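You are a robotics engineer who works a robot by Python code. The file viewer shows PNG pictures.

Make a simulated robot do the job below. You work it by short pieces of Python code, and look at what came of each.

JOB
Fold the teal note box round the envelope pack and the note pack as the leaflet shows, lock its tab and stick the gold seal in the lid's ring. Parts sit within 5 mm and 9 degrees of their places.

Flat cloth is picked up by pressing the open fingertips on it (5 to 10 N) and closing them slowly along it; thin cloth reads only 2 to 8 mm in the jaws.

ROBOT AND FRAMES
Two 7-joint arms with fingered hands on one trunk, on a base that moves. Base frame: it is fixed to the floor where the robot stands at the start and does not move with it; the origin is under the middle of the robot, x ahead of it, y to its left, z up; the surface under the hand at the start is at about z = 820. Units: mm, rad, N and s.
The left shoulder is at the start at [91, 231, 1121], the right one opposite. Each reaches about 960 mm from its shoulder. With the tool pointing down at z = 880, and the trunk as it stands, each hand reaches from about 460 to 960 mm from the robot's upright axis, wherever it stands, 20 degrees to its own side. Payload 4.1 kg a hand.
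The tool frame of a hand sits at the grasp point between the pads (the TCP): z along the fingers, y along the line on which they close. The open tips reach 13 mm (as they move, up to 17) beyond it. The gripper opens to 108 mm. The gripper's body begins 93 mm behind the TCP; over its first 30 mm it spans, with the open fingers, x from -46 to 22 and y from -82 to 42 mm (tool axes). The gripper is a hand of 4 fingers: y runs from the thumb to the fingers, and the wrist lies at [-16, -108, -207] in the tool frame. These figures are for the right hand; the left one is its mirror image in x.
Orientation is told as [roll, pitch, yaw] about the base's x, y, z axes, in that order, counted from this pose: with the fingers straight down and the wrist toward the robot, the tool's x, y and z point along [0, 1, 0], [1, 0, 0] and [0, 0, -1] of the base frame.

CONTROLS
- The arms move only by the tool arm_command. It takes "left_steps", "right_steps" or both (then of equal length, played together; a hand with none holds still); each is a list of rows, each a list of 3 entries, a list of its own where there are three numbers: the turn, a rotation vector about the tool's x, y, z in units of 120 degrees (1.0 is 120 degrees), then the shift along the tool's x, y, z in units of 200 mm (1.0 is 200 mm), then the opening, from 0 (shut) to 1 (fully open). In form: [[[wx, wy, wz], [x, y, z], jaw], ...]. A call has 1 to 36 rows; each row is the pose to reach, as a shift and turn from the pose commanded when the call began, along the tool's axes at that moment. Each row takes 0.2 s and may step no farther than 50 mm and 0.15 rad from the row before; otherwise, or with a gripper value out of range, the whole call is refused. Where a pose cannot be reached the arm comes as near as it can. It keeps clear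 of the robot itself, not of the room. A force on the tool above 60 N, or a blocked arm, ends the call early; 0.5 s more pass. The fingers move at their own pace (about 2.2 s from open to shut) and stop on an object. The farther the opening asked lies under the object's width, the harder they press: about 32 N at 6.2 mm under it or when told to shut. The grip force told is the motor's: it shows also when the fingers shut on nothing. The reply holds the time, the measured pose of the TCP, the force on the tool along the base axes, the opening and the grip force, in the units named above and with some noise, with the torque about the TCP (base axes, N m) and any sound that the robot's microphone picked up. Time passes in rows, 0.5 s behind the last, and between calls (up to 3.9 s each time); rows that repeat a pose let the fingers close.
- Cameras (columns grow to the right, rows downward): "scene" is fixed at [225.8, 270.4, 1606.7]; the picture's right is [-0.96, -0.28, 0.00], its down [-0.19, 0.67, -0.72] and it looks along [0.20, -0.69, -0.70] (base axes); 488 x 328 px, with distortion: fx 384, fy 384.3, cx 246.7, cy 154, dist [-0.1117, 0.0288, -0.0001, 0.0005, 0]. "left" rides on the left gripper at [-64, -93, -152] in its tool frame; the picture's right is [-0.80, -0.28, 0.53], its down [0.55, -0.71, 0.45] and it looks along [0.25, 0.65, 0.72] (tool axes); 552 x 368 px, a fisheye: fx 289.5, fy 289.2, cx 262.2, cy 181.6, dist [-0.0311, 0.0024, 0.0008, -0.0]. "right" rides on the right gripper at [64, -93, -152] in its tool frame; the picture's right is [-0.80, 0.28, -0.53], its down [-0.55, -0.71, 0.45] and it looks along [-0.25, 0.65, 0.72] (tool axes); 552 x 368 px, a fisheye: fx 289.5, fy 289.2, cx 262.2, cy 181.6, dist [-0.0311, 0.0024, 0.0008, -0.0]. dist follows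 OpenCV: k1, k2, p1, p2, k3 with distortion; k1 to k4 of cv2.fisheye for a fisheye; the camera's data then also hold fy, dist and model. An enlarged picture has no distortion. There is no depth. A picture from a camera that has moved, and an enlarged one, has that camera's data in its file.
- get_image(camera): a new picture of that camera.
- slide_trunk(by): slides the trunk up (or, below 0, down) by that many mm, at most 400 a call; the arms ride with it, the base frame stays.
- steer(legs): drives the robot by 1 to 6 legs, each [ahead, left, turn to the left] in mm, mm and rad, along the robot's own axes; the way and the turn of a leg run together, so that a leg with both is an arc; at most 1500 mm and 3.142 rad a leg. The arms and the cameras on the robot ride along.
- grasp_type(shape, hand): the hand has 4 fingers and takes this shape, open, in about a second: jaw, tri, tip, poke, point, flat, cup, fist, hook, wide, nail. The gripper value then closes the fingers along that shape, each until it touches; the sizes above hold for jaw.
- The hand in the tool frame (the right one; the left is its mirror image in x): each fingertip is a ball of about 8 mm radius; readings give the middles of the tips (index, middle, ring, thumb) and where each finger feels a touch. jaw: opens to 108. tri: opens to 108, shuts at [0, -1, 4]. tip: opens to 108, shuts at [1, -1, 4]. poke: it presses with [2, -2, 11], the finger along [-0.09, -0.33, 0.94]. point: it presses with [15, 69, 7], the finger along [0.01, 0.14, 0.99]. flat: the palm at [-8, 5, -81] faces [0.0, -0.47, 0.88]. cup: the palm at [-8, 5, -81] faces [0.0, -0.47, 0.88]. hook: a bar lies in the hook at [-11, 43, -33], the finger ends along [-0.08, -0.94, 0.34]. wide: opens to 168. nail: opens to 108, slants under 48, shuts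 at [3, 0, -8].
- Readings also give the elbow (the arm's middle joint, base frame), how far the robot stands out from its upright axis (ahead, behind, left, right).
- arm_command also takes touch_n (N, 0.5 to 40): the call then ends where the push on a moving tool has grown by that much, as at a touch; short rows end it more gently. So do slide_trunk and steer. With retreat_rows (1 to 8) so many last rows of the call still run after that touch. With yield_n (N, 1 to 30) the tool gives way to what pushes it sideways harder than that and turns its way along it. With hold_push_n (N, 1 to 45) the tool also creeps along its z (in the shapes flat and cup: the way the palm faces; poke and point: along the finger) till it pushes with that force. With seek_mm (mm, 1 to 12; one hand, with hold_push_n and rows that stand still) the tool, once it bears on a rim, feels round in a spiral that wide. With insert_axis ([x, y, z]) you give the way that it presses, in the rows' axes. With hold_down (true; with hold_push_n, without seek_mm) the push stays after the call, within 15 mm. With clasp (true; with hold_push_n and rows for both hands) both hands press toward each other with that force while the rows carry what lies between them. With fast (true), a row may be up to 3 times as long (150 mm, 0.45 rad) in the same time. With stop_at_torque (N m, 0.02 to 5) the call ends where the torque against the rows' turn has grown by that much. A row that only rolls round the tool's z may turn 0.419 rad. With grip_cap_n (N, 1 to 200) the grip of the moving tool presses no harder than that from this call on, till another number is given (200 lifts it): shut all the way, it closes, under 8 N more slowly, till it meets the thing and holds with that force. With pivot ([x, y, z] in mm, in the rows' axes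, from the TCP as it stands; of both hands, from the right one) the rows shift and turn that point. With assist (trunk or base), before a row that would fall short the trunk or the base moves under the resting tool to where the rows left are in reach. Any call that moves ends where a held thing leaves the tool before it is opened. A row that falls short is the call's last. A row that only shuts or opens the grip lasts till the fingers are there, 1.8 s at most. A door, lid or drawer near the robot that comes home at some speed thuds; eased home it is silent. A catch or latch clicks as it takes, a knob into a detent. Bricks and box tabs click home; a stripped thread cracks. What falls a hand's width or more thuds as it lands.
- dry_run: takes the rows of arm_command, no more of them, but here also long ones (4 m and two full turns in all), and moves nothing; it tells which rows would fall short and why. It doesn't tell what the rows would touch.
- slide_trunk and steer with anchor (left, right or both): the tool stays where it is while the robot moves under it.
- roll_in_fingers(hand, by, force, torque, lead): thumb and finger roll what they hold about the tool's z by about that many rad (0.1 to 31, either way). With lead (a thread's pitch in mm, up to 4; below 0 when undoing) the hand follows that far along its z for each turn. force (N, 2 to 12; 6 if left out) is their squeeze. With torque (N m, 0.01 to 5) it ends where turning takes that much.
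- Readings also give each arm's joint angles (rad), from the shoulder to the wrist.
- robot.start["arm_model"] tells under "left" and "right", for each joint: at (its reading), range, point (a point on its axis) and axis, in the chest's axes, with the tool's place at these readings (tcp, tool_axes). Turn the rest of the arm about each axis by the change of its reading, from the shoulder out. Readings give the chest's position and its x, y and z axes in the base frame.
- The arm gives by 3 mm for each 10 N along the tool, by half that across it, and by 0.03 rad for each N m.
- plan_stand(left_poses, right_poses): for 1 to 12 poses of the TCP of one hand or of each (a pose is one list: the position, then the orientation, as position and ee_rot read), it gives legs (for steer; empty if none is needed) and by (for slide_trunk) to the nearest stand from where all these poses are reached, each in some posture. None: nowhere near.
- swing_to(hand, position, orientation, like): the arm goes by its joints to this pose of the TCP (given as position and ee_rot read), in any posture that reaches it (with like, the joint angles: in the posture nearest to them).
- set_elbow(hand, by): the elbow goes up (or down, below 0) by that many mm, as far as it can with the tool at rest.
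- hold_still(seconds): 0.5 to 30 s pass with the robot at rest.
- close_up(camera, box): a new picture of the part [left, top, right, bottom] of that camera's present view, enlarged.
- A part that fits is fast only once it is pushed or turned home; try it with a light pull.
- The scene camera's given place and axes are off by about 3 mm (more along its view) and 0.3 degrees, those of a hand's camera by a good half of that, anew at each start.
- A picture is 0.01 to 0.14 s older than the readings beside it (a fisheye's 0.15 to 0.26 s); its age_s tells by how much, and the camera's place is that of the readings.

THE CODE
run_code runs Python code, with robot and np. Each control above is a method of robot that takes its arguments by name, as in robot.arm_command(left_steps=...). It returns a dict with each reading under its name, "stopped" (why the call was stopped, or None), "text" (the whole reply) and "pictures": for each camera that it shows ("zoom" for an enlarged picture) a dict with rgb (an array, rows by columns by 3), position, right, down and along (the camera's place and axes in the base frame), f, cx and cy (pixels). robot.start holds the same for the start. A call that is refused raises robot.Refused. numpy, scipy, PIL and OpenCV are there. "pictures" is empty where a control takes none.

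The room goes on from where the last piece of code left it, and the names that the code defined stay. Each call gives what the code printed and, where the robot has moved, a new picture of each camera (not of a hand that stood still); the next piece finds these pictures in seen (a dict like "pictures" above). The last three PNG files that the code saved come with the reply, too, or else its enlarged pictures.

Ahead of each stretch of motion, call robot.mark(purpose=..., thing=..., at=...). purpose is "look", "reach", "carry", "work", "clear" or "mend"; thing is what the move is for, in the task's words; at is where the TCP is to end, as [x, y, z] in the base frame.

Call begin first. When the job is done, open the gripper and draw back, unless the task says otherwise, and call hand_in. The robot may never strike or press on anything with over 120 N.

Request:
begin()

```text
The code runs in /workdir/runs/start0.
time_s: 0.0
left_position: [645.7, -120.6, 1071.6]
left_ee_rot: [0.003, 0.003, -0.001]
left_ft_force: [0.3, 0.3, -0.1]
left_torque: [0.0, -0.01, 0.01]
left_opening: 107.4
left_grip_force: 0.0
left_shape: jaw
left_fingertips: [[-9.5, 60.7, 3.9], [9.3, 61.5, 3.9], [27.6, 61.2, 0.2], [6.5, -60.7, 2.0]]
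left_joint angles: [1.911, 0.457, -1.272, 1.264, -1.836, 1.487, -1.922]
left_elbow: [446.3, 217.4, 1260.8]
right_position: [361.2, -555.6, 1105.7]
right_ee_rot: [0.001, 0.002, 0.0]
right_ft_force: [0.3, -1.1, -0.1]
right_torque: [0.01, 0.01, 0.0]
right_opening: 107.7
right_grip_force: 0.1
right_shape: jaw
right_fingertips: [[9.2, 60.8, 4.1], [-9.7, 61.2, 3.8], [-27.8, 62.2, 0.5], [-7.1, -60.6, 2.3]]
right_joint angles: [-0.33, 1.395, 1.182, 2.22, 1.681, -1.77, 0.445]
right_elbow: [24.8, -618.6, 1057.5]
trunk travel left (down, up): [-600.0, 340.0]
robot x, y, heading: [1.0, -0.6, -0.007]
stands out: [728.0, 289.0, 307.0, 690.0]
chest position: [3.4, -2.5, 1093.4]
chest axes: [[1.0, 0.0, -0.0031], [0.0, 1.0, 0.0025], [0.0031, -0.0025, 1.0]]
at 0 s; pictures: scene, right, left
```

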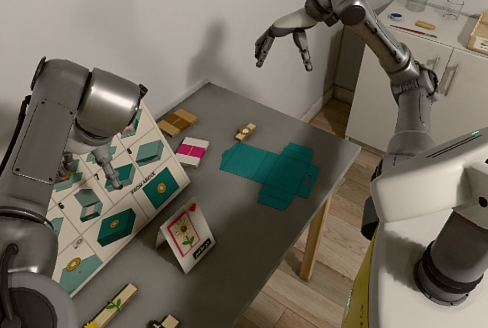

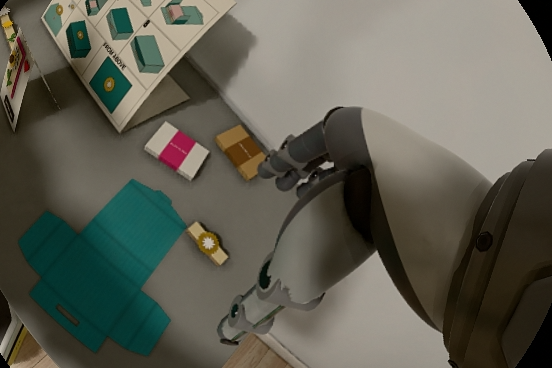

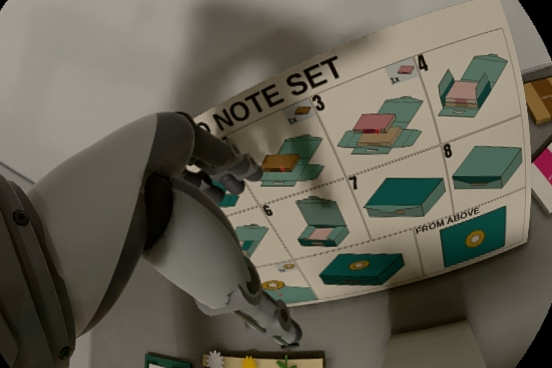

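```python
import os, json
from PIL import Image
print(robot.start.keys())
for k,v in robot.start.items():
    if k not in('pictures',): print(k, v if len(str(v))<3000 else str(v)[:3000])
for c,p in robot.start['pictures'].items():
    print(c,{k:(v if k!='rgb' else v.shape) for k,v in p.items()})
def save(r,name,key='zoom'):
    p=r['pictures'][key]; Image.fromarray(p['rgb']).save(name); return p
r=robot.close_up(camera='left',box=[180,0,552,260]); print(r['text'])
p=save(r,'a.png'); print(p['rgb'].shape)
r=robot.close_up(camera='left',box=[220,80,380,200]); save(r,'b.png')
r=robot.close_up(camera='left',box=[330,40,530,170]); save(r,'c.png')
```

```text
dict_keys(['stopped', 'text', 'time_s', 'left_position', 'left_ee_rot', 'left_ft_force', 'left_torque', 'left_opening', 'left_grip_force', 'left_shape', 'left_fingertips', 'left_joint angles', 'left_elbow', 'right_position', 'right_ee_rot', 'right_ft_force', 'right_torque', 'right_opening', 'right_grip_force', 'right_shape', 'right_fingertips', 'right_joint angles', 'right_elbow', 'trunk travel left (down, up)', 'robot x, y, heading', 'stands out', 'chest position', 'chest axes', 'pictures', 'arm_model'])
stopped None
text time_s: 0.0
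left_position: [645.7, -120.6, 1071.6]
left_ee_rot: [0.003, 0.003, -0.001]
left_ft_force: [0.3, 0.3, -0.1]
left_torque: [0.0, -0.01, 0.01]
left_opening: 107.4
left_grip_force: 0.0
left_shape: jaw
left_fingertips: [[-9.5, 60.7, 3.9], [9.3, 61.5, 3.9], [27.6, 61.2, 0.2], [6.5, -60.7, 2.0]]
left_joint angles: [1.911, 0.457, -1.272, 1.264, -1.836, 1.487, -1.922]
left_elbow: [446.3, 217.4, 1260.8]
right_position: [361.2, -555.6, 1105.7]
right_ee_rot: [0.001, 0.002, 0.0]
right_ft_force: [0.3, -1.1, -0.1]
right_torque: [0.01, 0.01, 0.0]
right_opening: 107.7
right_grip_force: 0.1
right_shape: jaw
right_fingertips: [[9.2, 60.8, 4.1], [-9.7, 61.2, 3.8], [-27.8, 62.2, 0.5], [-7.1, -60.6, 2.3]]
right_joint angles: [-0.33, 1.395, 1.182, 2.22, 1.681, -1.77, 0.445]
right_elbow: [24.8, -618.6, 1057.5]
trunk travel left (down, up): [-600.0, 340.0]
robot x, y, heading: [1.0, -0.6, -0.007]
stands out: [728.0, 289.0, 307.0, 690.0]
chest position: [3.4, -2.5, 1093.4]
chest axes: [[1.0, 0.0, -0.0031], [0.0, 1.0, 0.0025], [0.0031, -0.0025, 1.0]]
time_s 0.0
left_position [645.7, -120.6, 1071.6]
left_ee_rot [0.003, 0.003, -0.001]
left_ft_force [0.3, 0.3, -0.1]
left_torque [0.0, -0.01, 0.01]
left_opening 107.4
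left_grip_force 0.0
left_shape jaw
left_fingertips [[-9.5, 60.7, 3.9], [9.3, 61.5, 3.9], [27.6, 61.2, 0.2], [6.5, -60.7, 2.0]]
left_joint angles [1.911, 0.457, -1.272, 1.264, -1.836, 1.487, -1.922]
left_elbow [446.3, 217.4, 1260.8]
right_position [361.2, -555.6, 1105.7]
right_ee_rot [0.001, 0.002, 0.0]
right_ft_force [0.3, -1.1, -0.1]
right_torque [0.01, 0.01, 0.0]
right_opening 107.7
right_grip_force 0.1
right_shape jaw
right_fingertips [[9.2, 60.8, 4.1], [-9.7, 61.2, 3.8], [-27.8, 62.2, 0.5], [-7.1, -60.6, 2.3]]
right_joint angles [-0.33, 1.395, 1.182, 2.22, 1.681, -1.77, 0.445]
right_elbow [24.8, -618.6, 1057.5]
trunk travel left (down, up) [-600.0, 340.0]
robot x, y, heading [1.0, -0.6, -0.007]
stands out [728.0, 289.0, 307.0, 690.0]
chest position [3.4, -2.5, 1093.4]
chest axes [[1.0, 0.0, -0.0031], [0.0, 1.0, 0.0025], [0.0031, -0.0025, 1.0]]
arm_model {'left': {'at': [1.91096, 0.45797, -1.27235, 1.26362, -1.83539, 1.48772, -1.92126], 'range': [[-1.15192, 2.96706], [-0.40143, 2.56563], [-2.56563, 2.56563], [0.03491, 2.51327], [-2.86234, 2.86234], [-2.00713, 2.00713], [-3.00197, 3.00197]], 'point': [[66.6, 168.4, 0.1], [87.1, 233.5, 27.7], [193.9, 239.7, 69.5], [444.4, 222.6, 168.2], [506.1, 134.9, 194.1], [529.8, -97.6, 189.6], [563.1, -97.7, 145.8]], 'axis': [[0.0009, -0.9561, -0.2931], [-0.3364, -0.2763, 0.9003], [-0.9299, -0.0538, -0.364], [0.3653, -0.018, -0.9307], [-0.3226, 0.9354, -0.1448], [0.7472, 0.3456, 0.5676], [-0.6058, 0.003, 0.7956]], 'slides': [False, False, False, False, False, False, False], 'tcp': [639.0, -114.6, -16.8], 'tool_axes': [[-0.0002, 1.0, -0.0039], [1.0, 0.0002, 0.005], [0.005, -0.0039, -1.0]]}, 'right': {'at': [-0.32917, 1.39452, 1.18194, 2.22041, 1.68145, -1.76907, 0.44454], 'range': [[-1.15192, 2.96706], [-0.40143, 2.56563], [-2.56563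, 2.56563], [0.03491, 2.51327], [-2.86234, 2.86234], [-2.00713, 2.00713], [-3.00197, 3.00197]], 'point': [[66.6, -162.9, 0.9], [59.6, -236.2, 2.2], [42.6, -348.4, -15.0], [22.6, -617.1, -31.4], [92.6, -600.8, 52.2], [246.2, -564.3, 224.6], [279.5, -564.5, 180.9]], 'axis': [[-0.0009, -0.9546, 0.2979], [-0.9472, 0.0963, 0.3057], [-0.1478, -0.9776, -0.1499], [-0.7687, 0.0182, 0.6394], [0.5849, 0.4244, 0.6912], [0.342, -0.9018, 0.2642], [0.6058, -0.0033, -0.7956]], 'slides': [False, False, False, False, False, False, False], 'tcp': [355.5, -549.0, 18.1], 'tool_axes': [[0.0001, 1.0, -0.0041], [1.0, -0.0001, 0.005], [0.005, -0.0041, -1.0]]}}
scene {'position': array([ 225.8,  270.4, 1606.7]), 'right': array([-0.9612, -0.2759,  0.    ]), 'down': array([-0.1928,  0.6716, -0.7154]), 'along': array([ 0.1974, -0.6876, -0.6987]), 'f': 384.0, 'cx': 246.7, 'cy': 154.0, 'fy': 384.3, 'dist': array([-1.117e-01,  2.880e-02, -1.000e-04,  5.000e-04,  0.000e+00]), 'model': 'radial', 'age_s': 0.039, 'rgb': (328, 488, 3)}
right {'position': array([ 269.2, -489.4, 1259.6]), 'right': array([ 0.284 , -0.7976,  0.5321]), 'down': array([-0.7051, -0.5498, -0.4478]), 'along': array([ 0.6497, -0.248 , -0.7186]), 'f': 289.5, 'cx': 262.2, 'cy': 181.6, 'fy': 289.2, 'dist': array([-0.0311,  0.0024,  0.0008, -0.    ]), 'model': 'fisheye', 'age_s': 0.197, 'rgb': (368, 552, 3)}
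left {'position': array([ 551.9, -184.4, 1224.2]), 'right': array([-0.2841, -0.7969, -0.5332]), 'down': array([-0.7069,  0.5498, -0.445 ]), 'along': array([ 0.6477,  0.2505, -0.7195]), 'f': 289.5, 'cx': 262.2, 'cy': 181.6, 'fy': 289.2, 'dist': array([-0.0311,  0.0024,  0.0008, -0.    ]), 'model': 'fisheye', 'age_s': 0.205, 'rgb': (368, 552, 3)}
0.73 times; it has an f, cx and cy of its own
(552, 552, 3)
at 0 s; pictures: a.png, b.png, c.png
```

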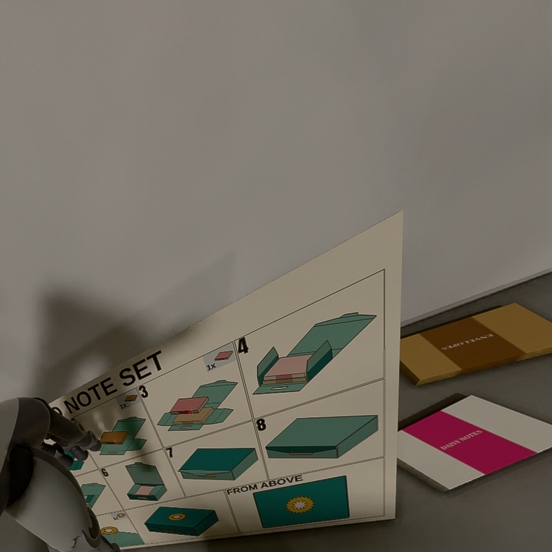

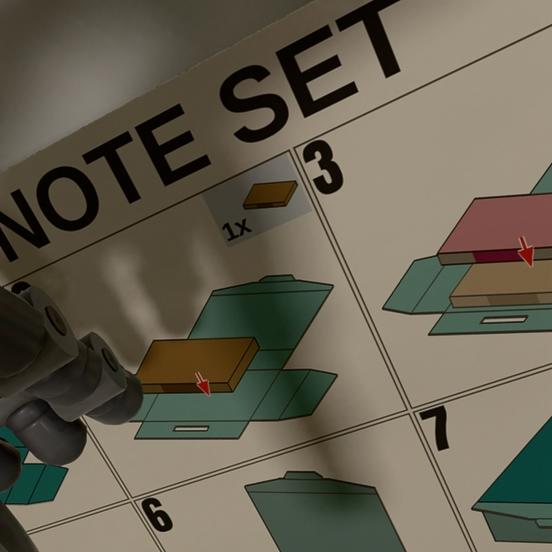

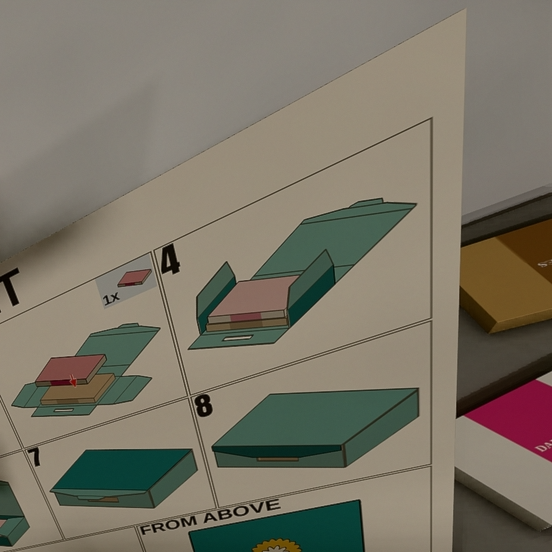

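```python
def zoom(cam,cx,cy,half):
    r=robot.close_up(camera=cam,box=[cx-half,cy-half,cx+half,cy+half])
    return r['pictures']['zoom']
def mont(ims,name,cols=2,gain=1.0):
    ims=[np.clip(i.astype(float)*gain,0,255).astype(np.uint8) for i in ims]
    h=max(i.shape[0] for i in ims); w=max(i.shape[1] for i in ims)
    rows=(len(ims)+cols-1)//cols
    M=np.zeros((rows*h,cols*w,3),np.uint8)
    for k,i in enumerate(ims):
        M[(k//cols)*h:(k//cols)*h+i.shape[0],(k%cols)*w:(k%cols)*w+i.shape[1]]=i
    Image.fromarray(M).save(name)
Z=[zoom('left',*a) for a in [(380,120,48),(470,85,48),(322,220,40),(405,195,48)]]
mont([z['rgb'] for z in Z],'a.png',2,1.5)
Z2=[zoom('left',*a) for a in [(485,168,42),(362,268,48),(472,235,45),(275,280,40)]]
mont([z['rgb'] for z in Z2],'b.png',2,1.5)
Z3=[zoom('left',*a) for a in [(245,235,40),(225,190,40)]]+[zoom('scene',*a) for a in [(75,200,50),(85,265,50)]]
mont([z['rgb'] for z in Z3],'c.png',2,1.5)
```

```text
at 0 s; pictures: a.png, b.png, c.png
```

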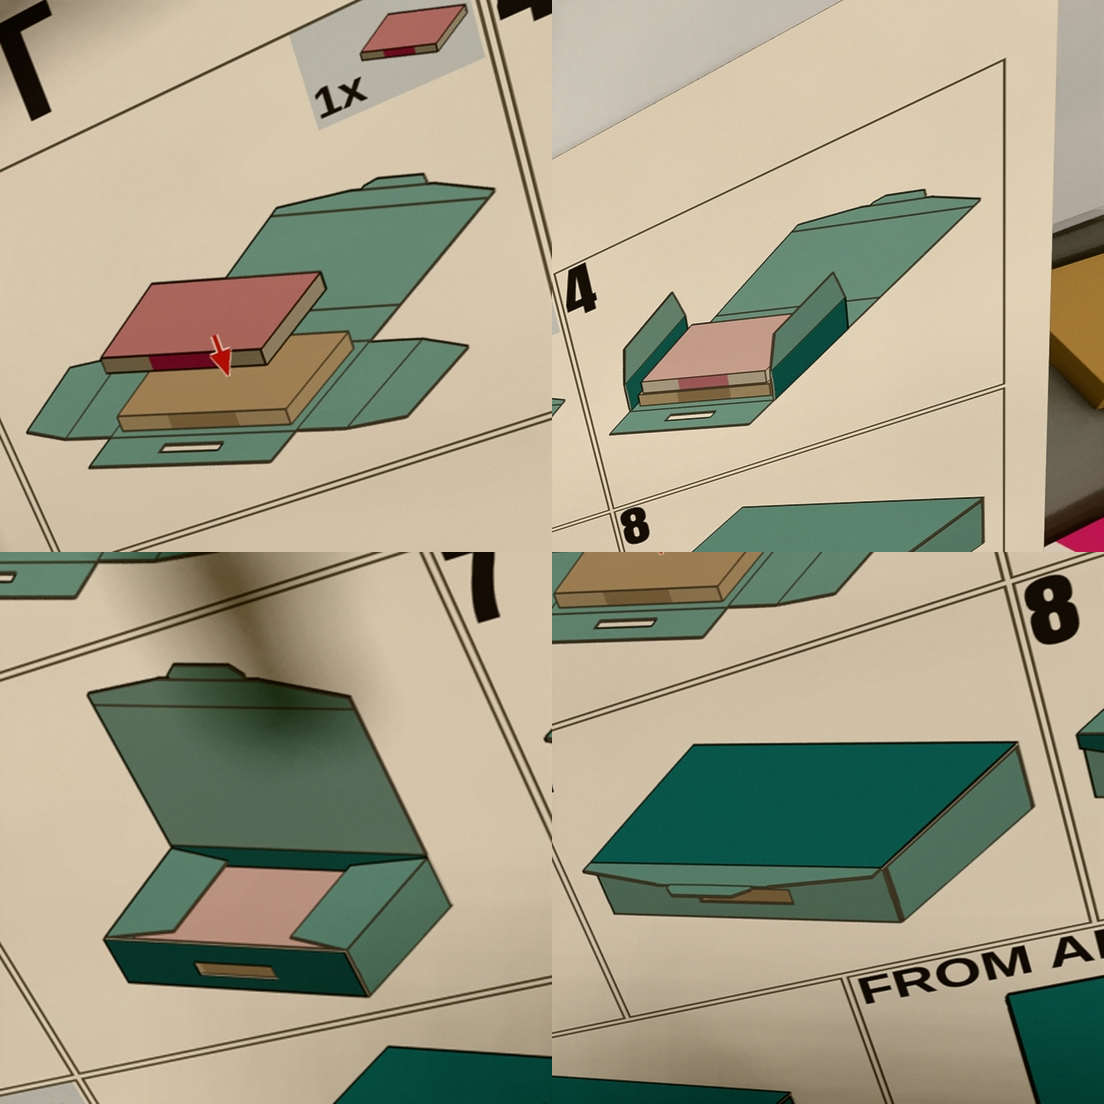

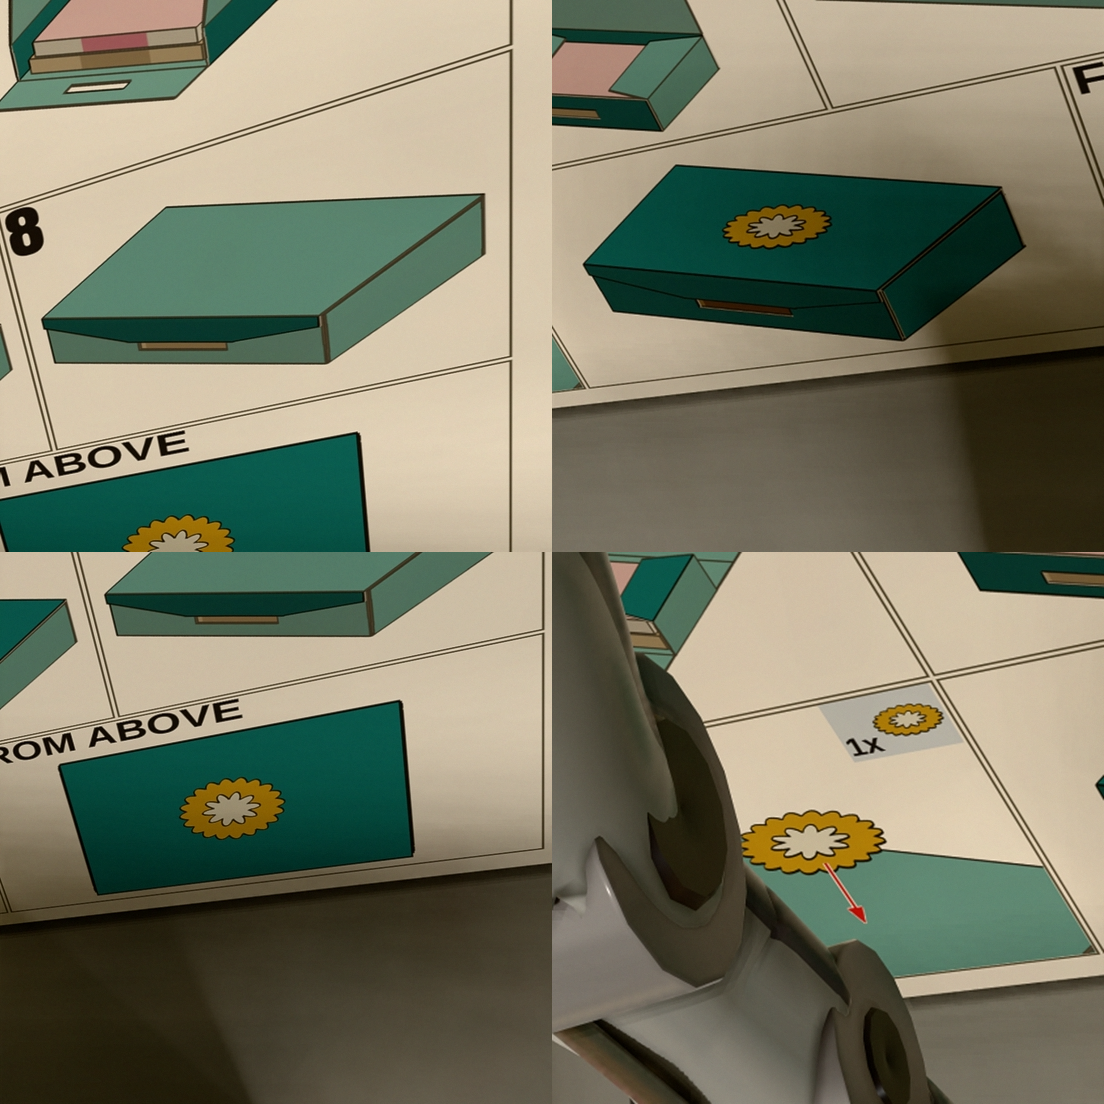

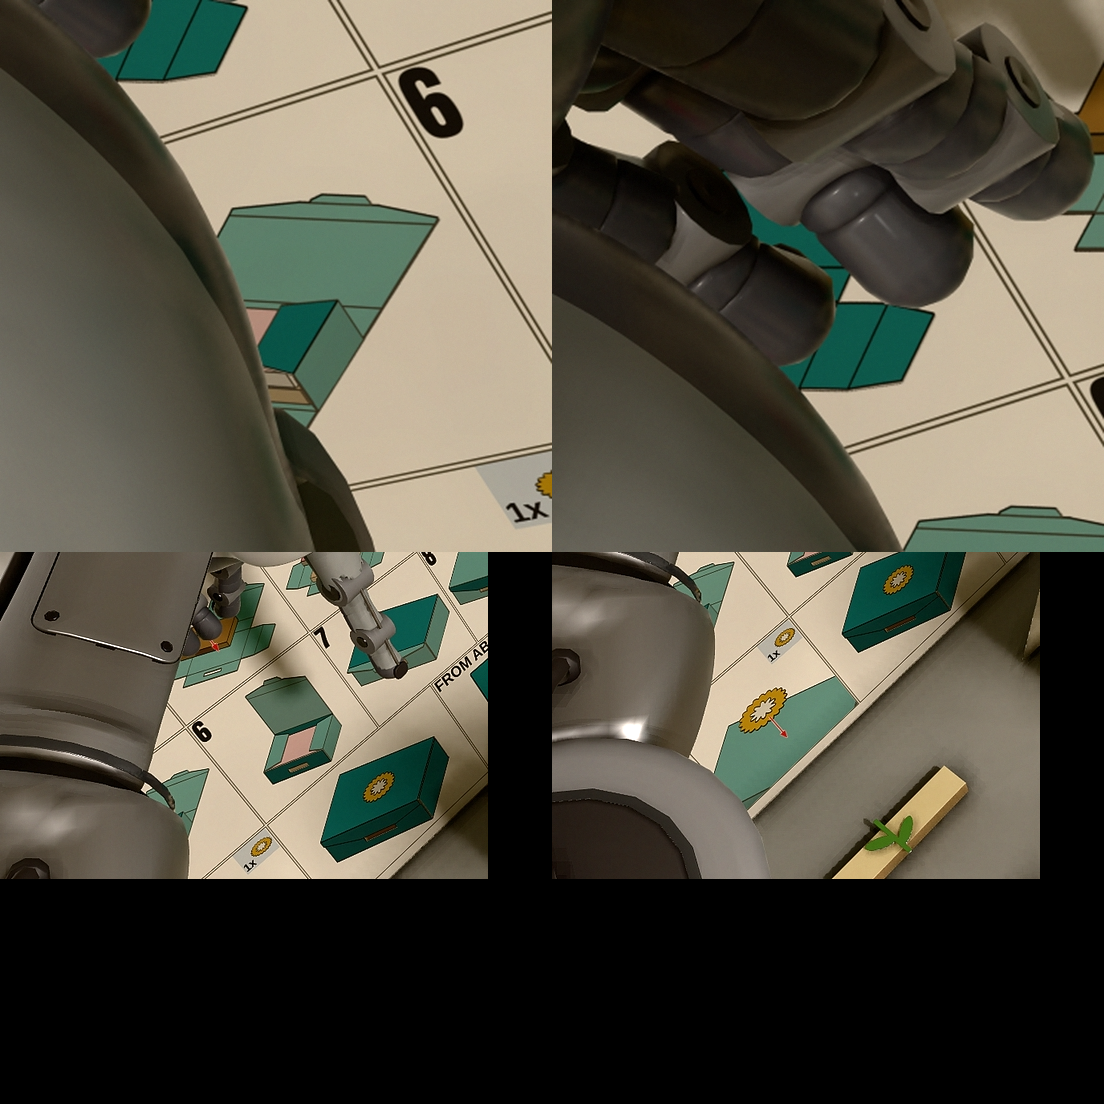

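```python
S={}
S['rb']=zoom('right',100,268,92)
S['rp']=zoom('right',205,152,62)
S['rs']=zoom('right',207,243,30)
r=robot.close_up(camera='scene',box=[210,125,330,215]); S['sb']=r['pictures']['zoom']
r=robot.close_up(camera='scene',box=[150,100,270,175]); S['sp']=r['pictures']['zoom']
def up(im,k=2): return np.array(Image.fromarray(im).resize((im.shape[1]*k,im.shape[0]*k),Image.LANCZOS))
mont([up(S['rb']['rgb'])],'a.png',1,1.7)
mont([S['rp']['rgb'],S['rs']['rgb']],'b.png',2,1.5)
mont([up(S['sb']['rgb']),up(S['sp']['rgb'])],'c.png',1,1.4)
for k,p in S.items(): print(k,{a:(v if a!='rgb' else v.shape) for a,v in p.items()})
```

```text
rb {'position': array([ 269.2, -489.4, 1259.6]), 'right': array([ 0.284 , -0.7976,  0.5321]), 'down': array([-0.7051, -0.5498, -0.4478]), 'along': array([ 0.6497, -0.248 , -0.7186]), 'f': 394.2, 'cx': 649.5, 'cy': 53.1, 'age_s': 0.197, 'rgb': (552, 552, 3)}
rp {'position': array([ 269.2, -489.4, 1259.6]), 'right': array([ 0.284 , -0.7976,  0.5321]), 'down': array([-0.7051, -0.5498, -0.4478]), 'along': array([ 0.6497, -0.248 , -0.7186]), 'f': 1161.8, 'cx': 531.9, 'cy': 410.6, 'age_s': 0.197, 'rgb': (552, 552, 3)}
rs {'position': array([ 269.2, -489.4, 1259.6]), 'right': array([ 0.284 , -0.7976,  0.5321]), 'down': array([-0.7051, -0.5498, -0.4478]), 'along': array([ 0.6497, -0.248 , -0.7186]), 'f': 2059.2, 'cx': 691.7, 'cy': -186.7, 'age_s': 0.197, 'rgb': (552, 552, 3)}
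sb {'position': array([ 225.8,  270.4, 1606.7]), 'right': array([-0.9612, -0.2759,  0.    ]), 'down': array([-0.1928,  0.6716, -0.7154]), 'along': array([ 0.1974, -0.6876, -0.6987]), 'f': 1389.6, 'cx': 158.8, 'cy': 105.2, 'age_s': 0.039, 'rgb': (327, 488, 3)}
sp {'position': array([ 225.8,  270.4, 1606.7]), 'right': array([-0.9612, -0.2759,  0.    ]), 'down': array([-0.1928,  0.6716, -0.7154]), 'along': array([ 0.1974, -0.6876, -0.6987]), 'f': 1549.1, 'cx': 393.8, 'cy': 230.8, 'age_s': 0.039, 'rgb': (327, 488, 3)}
at 0 s; pictures: a.png, b.png, c.png
```

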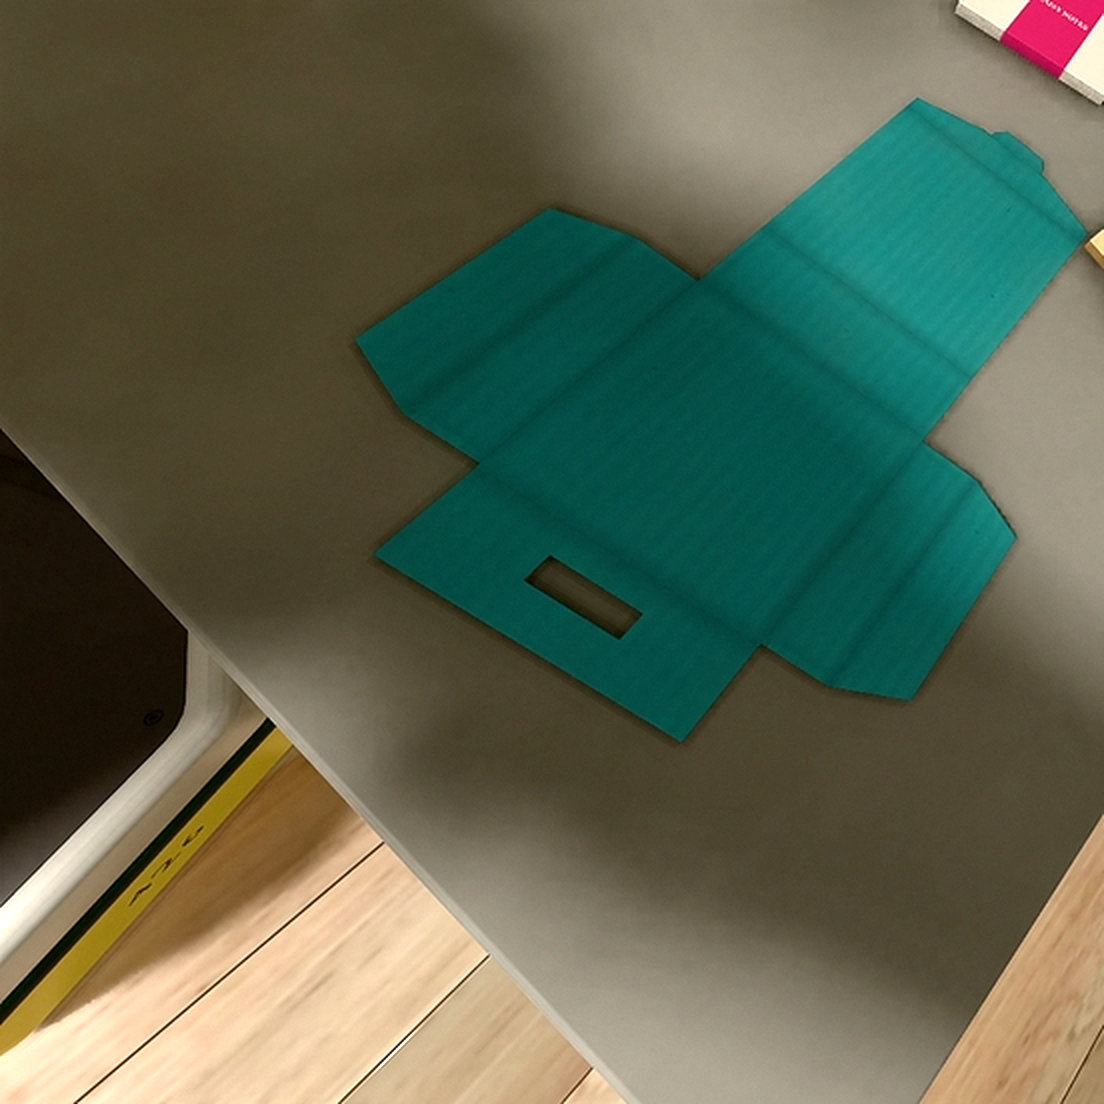

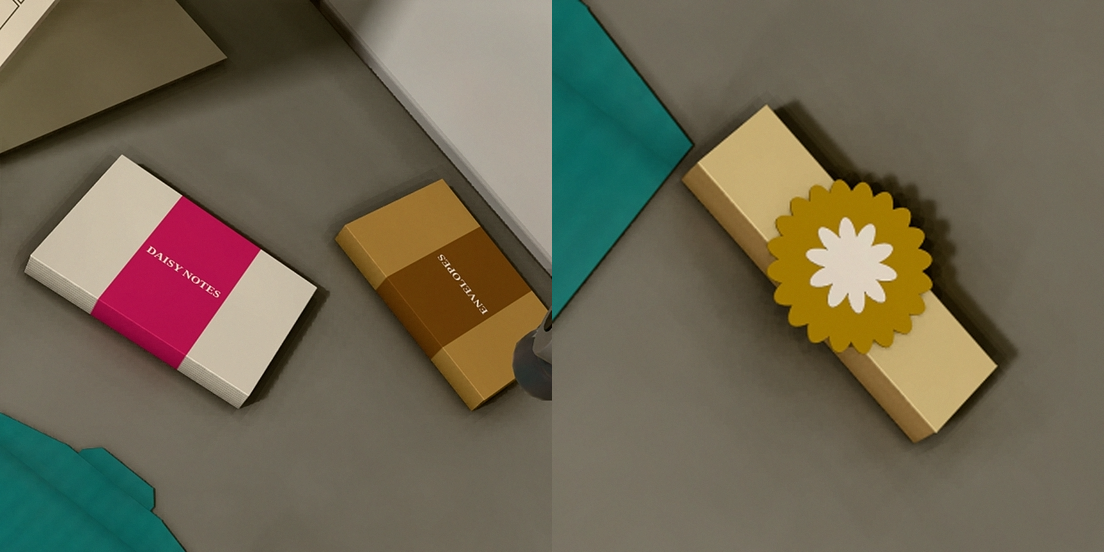

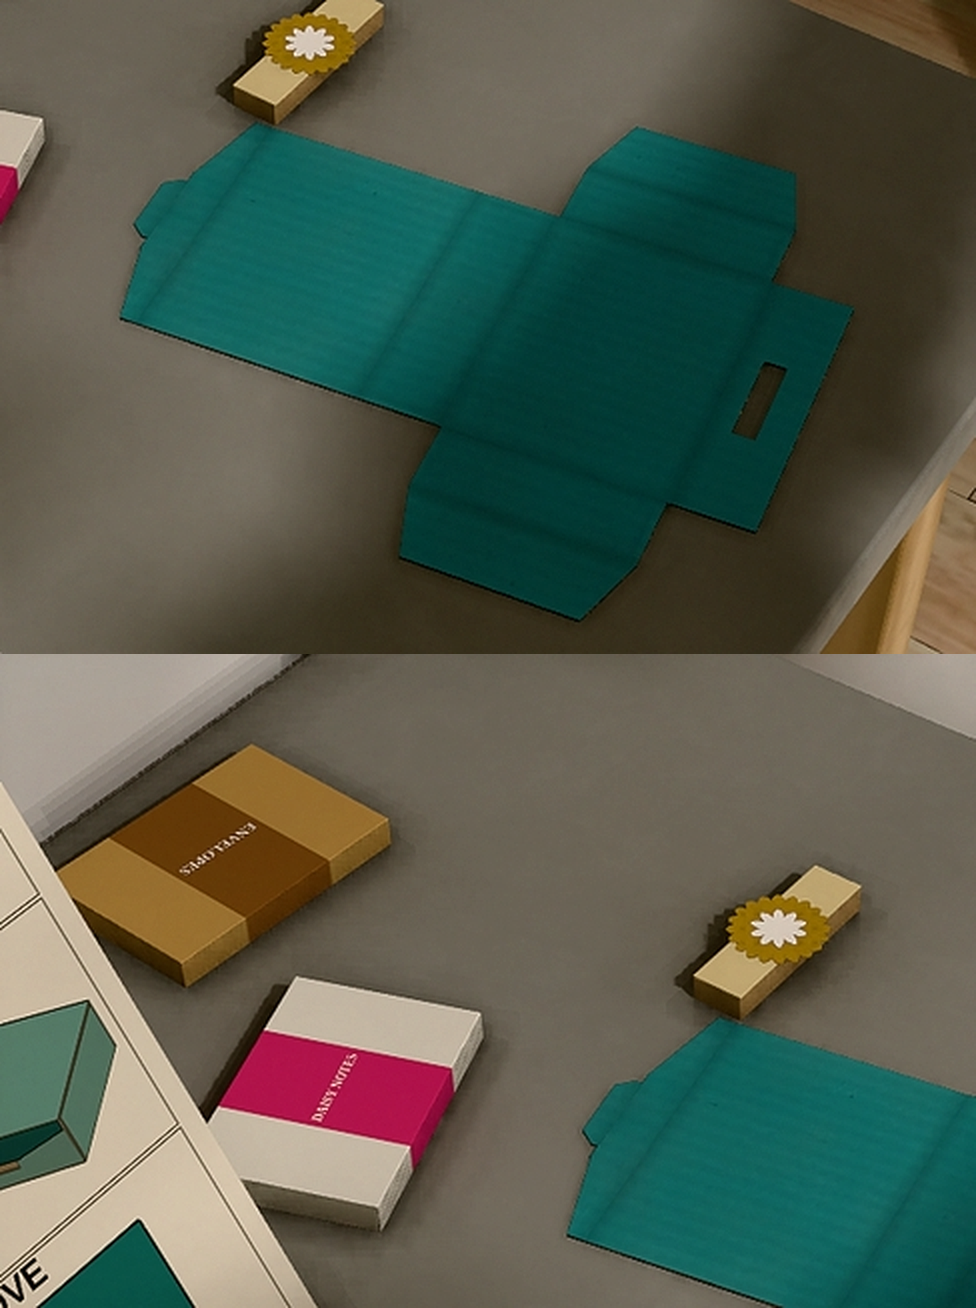

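```python
import cv2
np.set_printoptions(precision=1,suppress=True,linewidth=160)
def ray(p,u,v):
    if 'model' in p:
        K=np.array([[p['f'],0,p['cx']],[0,p.get('fy',p['f']),p['cy']],[0,0,1.]])
        pt=np.array([[[u,v]]],float)
        if p['model']=='fisheye': q=cv2.fisheye.undistortPoints(pt,K,np.array(p['dist'],float))[0,0]
        else: q=cv2.undistortPoints(pt,K,np.array(p['dist'],float))[0,0]
    else: q=[(u-p['cx'])/p['f'],(v-p['cy'])/p['f']]
    d=q[0]*np.array(p['right'])+q[1]*np.array(p['down'])+np.array(p['along'])
    return np.array(p['position'],float),d/np.linalg.norm(d)
def onz(p,u,v,z):
    o,d=ray(p,u,v); return o+d*(z-o[2])/d[2]
def tri(*obs):
    A=np.zeros((3,3));b=np.zeros(3);R=[]
    for p,u,v in obs:
        o,d=ray(p,u,v);M=np.eye(3)-np.outer(d,d);A+=M;b+=M@o;R.append((o,M))
    X=np.linalg.solve(A,b)
    return X,max(np.linalg.norm(M@(X-o)) for o,M in R)
def proj(p,X):
    X=np.atleast_2d(np.array(X,float))-np.array(p['position'])
    c=np.stack([X@np.array(p['right']),X@np.array(p['down']),X@np.array(p['along'])],1)
    if 'model' in p:
        K=np.array([[p['f'],0,p['cx']],[0,p.get('fy',p['f']),p['cy']],[0,0,1.]])
        if p['model']=='fisheye': return cv2.fisheye.projectPoints(c[:,None,:],np.zeros(3),np.zeros(3),K,np.array(p['dist'],float))[0][:,0]
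        return cv2.projectPoints(c,np.zeros(3),np.zeros(3),K,np.array(p['dist'],float))[0][:,0]
    return np.stack([c[:,0]/c[:,2]*p['f']+p['cx'],c[:,1]/c[:,2]*p['f']+p['cy']],1)
h=lambda u,v:((u-.5)/2,(v-.5)/2)
pairs={'frontL':((375,553),(755,530)),'frontR':((681,742),(853,310)),'baseFL':((478,463),(667,503)),'baseFR':((762,643),(774,283)),
'baseBL':((700,281),(441,426)),'baseBR':((923,441),(560,216)),'dustLF':((357,342),(579,619)),'dustLB':((551,209),(400,556)),
'dustRF':((909,700),(795,173)),'dustRB':((1015,538),(637,127)),'lipL':((917,98),(121,317)),'lipR':((1087,233),(257,123)),
'slot1':((526,580),(753,439)),'slot2':((621,638),(787,368)),'slot3':((642,614),(765,362)),'slot4':((551,556),(732,433))}
for k,(a,b) in pairs.items():
    X,e=tri((S['rb'],*h(*a)),(S['sb'],*h(*b))); print(k,X,round(e,1),onz(S['rb'],*h(*a),821),onz(S['sb'],*h(*b),821))
pp={'n1':((123,155),None),'n2':((317,287),(297,977)),'n3':((244,394),(483,1012)),'n4':((30,256),(378,1208)),'n3b':((239,408),(481,1037)),'n4b':((25,270),(380,1230)),
'e1':((345,225),(183,963)),'e1b':((336,239),(187,986)),'e2':((483,399),(389,820)),'e2b':((473,410),(390,845)),'e4':((443,179),None)}
for k,(a,b) in pp.items():
    if b: 
        X,e=tri((S['rp'],*a),(S['sp'],*h(b[0],b[1]-654))); print(k,X,round(e,1))
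ss={'c':((851,266),(779,928)),'b1':((767,105),(694,977)),'b2':((698,164),(741,996)),'b2b':((682,180),(741,1019)),'b3':((997,367),(815,866)),'b4':((936,432),(861,886))}
for k,(a,b) in ss.items():
    X,e=tri((S['rs'],a[0]-552,a[1]),(S['sp'],*h(b[0],b[1]-654))); print(k,X,round(e,1))
```

```text
frontL [ 248.3 -386.3  822.7] 1.7 [ 246.5 -386.1  821. ] [ 250.1 -387.5  821. ]
frontR [ 229.8 -508.3  820.3] 2.0 [ 227.8 -508.5  821. ] [ 231.8 -507.2  821. ]
baseFL [ 281.3 -390.1  822.3] 1.7 [ 279.6 -389.9  821. ] [ 283.1 -391.2  821. ]
baseFR [ 262.8 -514.1  820.3] 1.1 [ 261.7 -514.2  821. ] [ 263.8 -513.3  821. ]
baseBL [ 370.3 -404.4  820.9] 1.3 [ 368.9 -404.4  821. ] [ 371.6 -404.6  821. ]
baseBR [ 351.8 -527.3  820.3] 1.3 [ 350.3 -527.2  821. ] [ 353.1 -526.9  821. ]
dustLF [ 300.7 -330.   821.8] 2.1 [ 298.6 -329.9  821. ] [ 302.9 -330.7  821. ]
dustLB [ 369.1 -339.7  821.6] 1.3 [ 367.9 -339.6  821. ] [ 370.6 -340.5  821. ]
dustRF [ 263.9 -577.8  821.6] 1.9 [ 262.  -578.1  821. ] [ 265.8 -578.2  821. ]
dustRB [ 332.2 -588.8  819.9] 1.6 [ 330.5 -588.4  821. ] [ 333.6 -587.7  821. ]
lipL [ 504.3 -424.1  821.4] 0.7 [ 503.7 -423.9  821. ] [ 505.2 -424.8  821. ]
lipR [ 486.4 -546.5  820.4] 0.7 [ 485.4 -546.3  821. ] [ 486.9 -546.3  821. ]
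slot1 [ 256.1 -430.   821.8] 2.0 [ 254. -430.  821.] [ 258.1 -430.5  821. ]
slot2 [ 250.1 -469.2  821.7] 1.6 [ 248.5 -469.3  821. ] [ 251.7 -469.6  821. ]
slot3 [ 258.6 -470.1  821.5] 1.7 [ 256.8 -470.2  821. ] [ 260.3 -470.4  821. ]
slot4 [ 264.5 -431.2  821.2] 1.7 [ 262.7 -431.3  821. ] [ 266.2 -431.3  821. ]
n2 [ 642.3 -512.7  832.4] 0.1
n3 [ 566.9 -511.   834.4] 0.6
n4 [ 568.1 -407.9  832.6] 0.6
n3b [ 569.6 -513.2  819.2] 0.6
n4b [ 568.6 -408.   821.3] 0.5
e1 [ 686.5 -507.9  832.7] 0.2
e1b [ 686.9 -508.5  820.4] 0.1
e2 [ 643.8 -610.8  831.4] 0.2
e2b [ 645.4 -612.1  817.6] 0.6
c [ 476.  -590.9  830.5] 0.9
b1 [ 499.8 -556.6  829.3] 0.4
b2 [ 478.5 -549.3  830.8] 1.1
b2b [ 478.8 -549.5  819. ] 0.9
b3 [ 473.6 -633.2  828.1] 0.7
b4 [ 452.7 -625.4  828.9] 0.9
at 0 s; pictures: none, as the robot has not moved
```

```python
P0=robot.start['pictures']
sc=P0['scene']
for n,uv in {'tblcornerR':(361,147),'tblnear1':(300,237),'tblnear2':(236,326),'tblfar':(208,82),'tblfar2':(160,121),'leafR':(190,182),'leafL':(72,297),'card1':(186,273),'card2':(215,242),'card3':(156,248),'bar':(131,286),'bar2':(171,318)}.items():
    print(n,onz(sc,*uv,820))
for uv in [(0,425),(630,1100),(1100,820),(920,1100)]: print('edge',onz(S['rb'],*h(*uv),820))
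print('leaf back foot',onz(S['rp'],227,58,820), 'wall',onz(S['rp'],375,80,820),onz(S['rp'],550,290,820))
print('leaf top',tri((sc,143,101),(P0['left'],503,2)))
Z=[zoom('scene',*a) for a in [(275,197,20),(228,158,20),(308,185,20)]]
Z+=[zoom('right',*a) for a in [(160,195,25),(70,315,28),(35,240,28)]]
mont([z['rgb'] for z in Z],'a.png',3,2.0)
mont([up(sc['rgb'],3)],'b.png',1,1.3)
```

```text
tblcornerR [ 124.9 -628.   820. ]
tblnear1 [ 245.2 -263.7  820. ]
tblnear2 [330.5 -15.  820. ]
tblfar [ 687.6 -826.2  820. ]
tblfar2 [ 760.2 -573.2  820. ]
leafR [ 567.  -355.7  820. ]
leafL [691.7  30.8 820. ]
card1 [473.7 -98.1 820. ]
card2 [ 437.9 -194.   820. ]
card3 [ 566.8 -138.3  820. ]
bar [578.7 -32.7 820. ]
bar2 [464.9   7.6 820. ]
edge [ 243.7 -280.4  820. ]
edge [ 147.6 -556.1  820. ]
edge [ 248.2 -679.3  820. ]
edge [ 162.  -648.4  820. ]
leaf back foot [ 749.5 -411.4  820. ] wall [ 807.6 -478.7  820. ] [ 750.8 -624.1  820. ]
leaf top (array([ 523.6, -151.7, 1247. ]), np.float64(5.6817260210734775))
at 0 s; pictures: a.png, b.png
```

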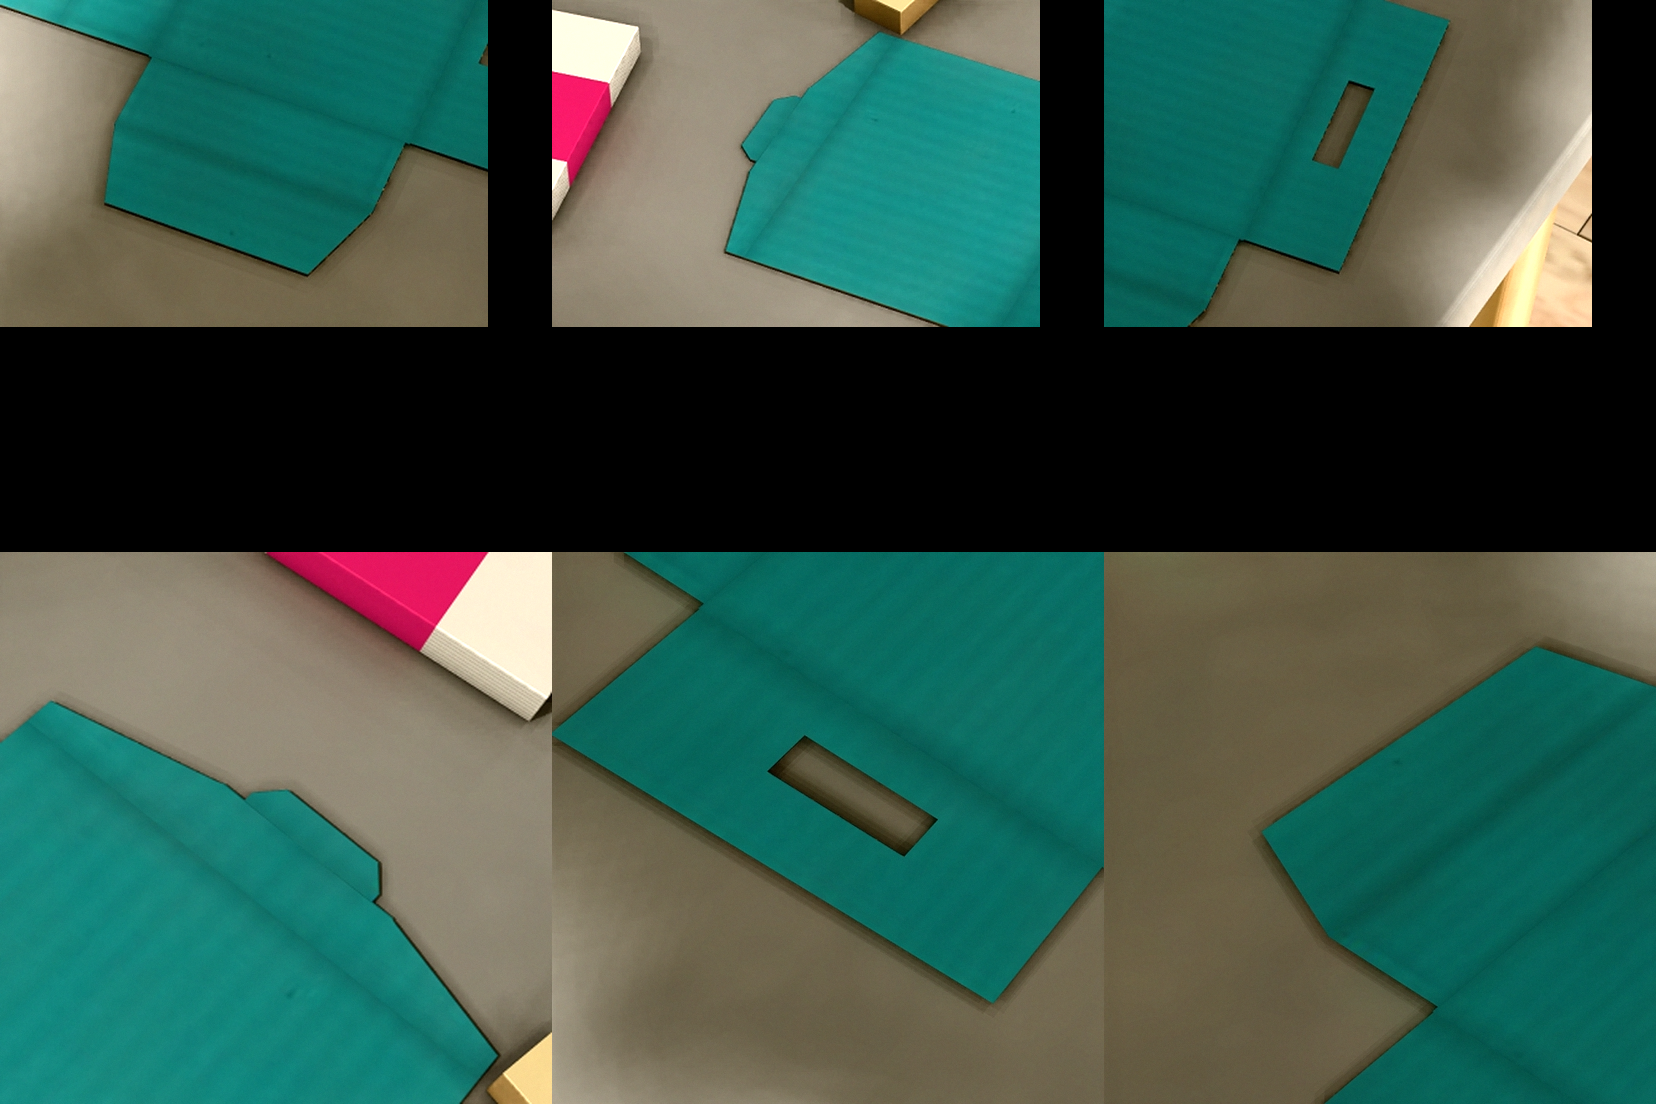

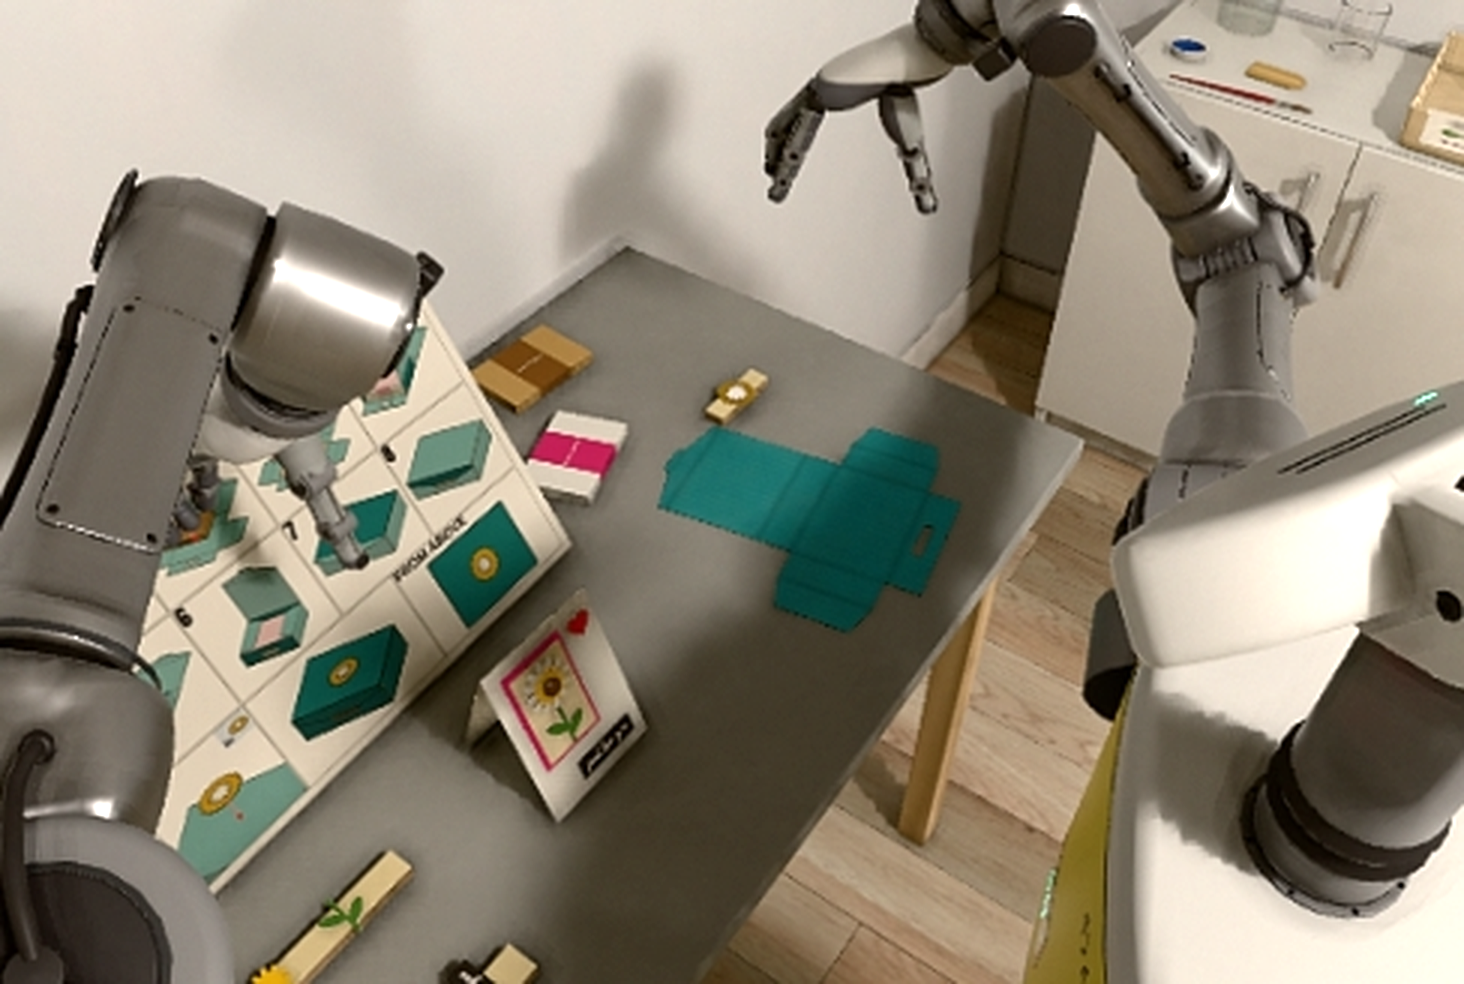

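```python
t=lambda u,v:((u-1)/3,(v-1)/3)
print('leg foot',onz(sc,*t(915,842),0),onz(sc,*t(935,825),0),onz(sc,*t(902,830),0))
print('cab foot',onz(sc,*t(1036,412),0),onz(sc,*t(1150,465),0))
print('cab top',onz(sc,*t(1125,85),850),onz(sc,*t(1460,170),850))
print('wall foot',onz(sc,*t(900,380),0),onz(sc,*t(1000,290),0))
for z in (100,200,300,400):
    print(z,'base sc',onz(sc,*t(1115,700),z),onz(sc,*t(1025,975),z),onz(sc,*t(1090,640),z),'r',onz(S['rb'],*h(290,745),z),onz(S['rb'],*h(30,1030),z))
print(tri((sc,*t(1052,895)),(S['rb'],*h(165,865))))
print('card top',tri((sc,*t(584,590)),(P0['right'],8,8)))
Z=[zoom('scene',400,250,80),zoom('right',30,330,36),zoom('right',60,60,60),zoom('left',420,330,36)]
mont([z['rgb'] for z in Z],'a.png',2,1.5)
mont([up(P0['right']['rgb'],2),up(P0['left']['rgb'],2)],'b.png',1,1.6)
```

```text
leg foot [ 201.7 -596.6    0. ] [ 177.2 -632.7    0. ] [ 224.4 -611.1    0. ]
cab foot [  125.  -1629.8     0. ] [ -115.7 -1533.      0. ]
cab top [  117.1 -1392.1   850. ] [ -341.9 -1290.9   850. ]
wall foot [  420.5 -1652.      0. ] [  249.9 -2046.9     0. ]
100 base sc [ -58.2 -863.4  100. ] [  28.5 -391.5  100. ] [ -11.1 -971.9  100. ] r [  81.8 -273.5  100. ] [ -80.6 -272.7  100. ]
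200 base sc [ -39.4 -788.2  200. ] [  41.6 -347.6  200. ] [   4.7 -889.4  200. ] r [  98.  -292.1  200. ] [ -50.4 -291.4  200. ]
300 base sc [ -20.5 -712.9  300. ] [  54.7 -303.7  300. ] [  20.4 -807.   300. ] r [ 114.1 -310.7  300. ] [ -20.2 -310.1  300. ]
400 base sc [  -1.7 -637.7  400. ] [  67.8 -259.7  400. ] [  36.1 -724.5  400. ] r [ 130.3 -329.4  400. ] [   9.9 -328.7  400. ]
(array([  69.2, -332.1,  442.6]), np.float64(13.274196225506083))
card top (array([ 458.6, -154.8, 1037.5]), np.float64(7.283734447528966))
Traceback (most recent call last):
  File "code6", line 11, in <module>
    Z=[zoom('scene',400,250,80),zoom('right',30,330,36),zoom('right',60,60,60),zoom('left',420,330,36)]
       ~~~~^^^^^^^^^^^^^^^^^^^^
  File "code2", line 3, in zoom
    r=robot.close_up(camera=cam,box=[cx-half,cy-half,cx+half,cy+half])
Refused: 330 is not a number from 0 to 328
at 0 s; pictures: none, as the robot has not moved
```

```python
def zoom(cam,cx,cy,half):
    W,H=(488,328) if cam=='scene' else (552,368)
    hx=half*1.49 if cam=='scene' else half
    b=[max(0,cx-hx),max(0,cy-half),min(W,cx+hx),min(H,cy+half)]
    return robot.close_up(camera=cam,box=[int(round(x)) for x in b])['pictures']['zoom']
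Z=[zoom('scene',380,250,75),zoom('right',30,330,36),zoom('right',60,60,60),zoom('left',420,330,36)]
mont([z['rgb'] for z in Z],'a.png',2,1.5)
mont([up(P0['right']['rgb'],2),up(P0['left']['rgb'],2)],'b.png',1,1.6)
```

```text
at 0 s; pictures: a.png, b.png
```

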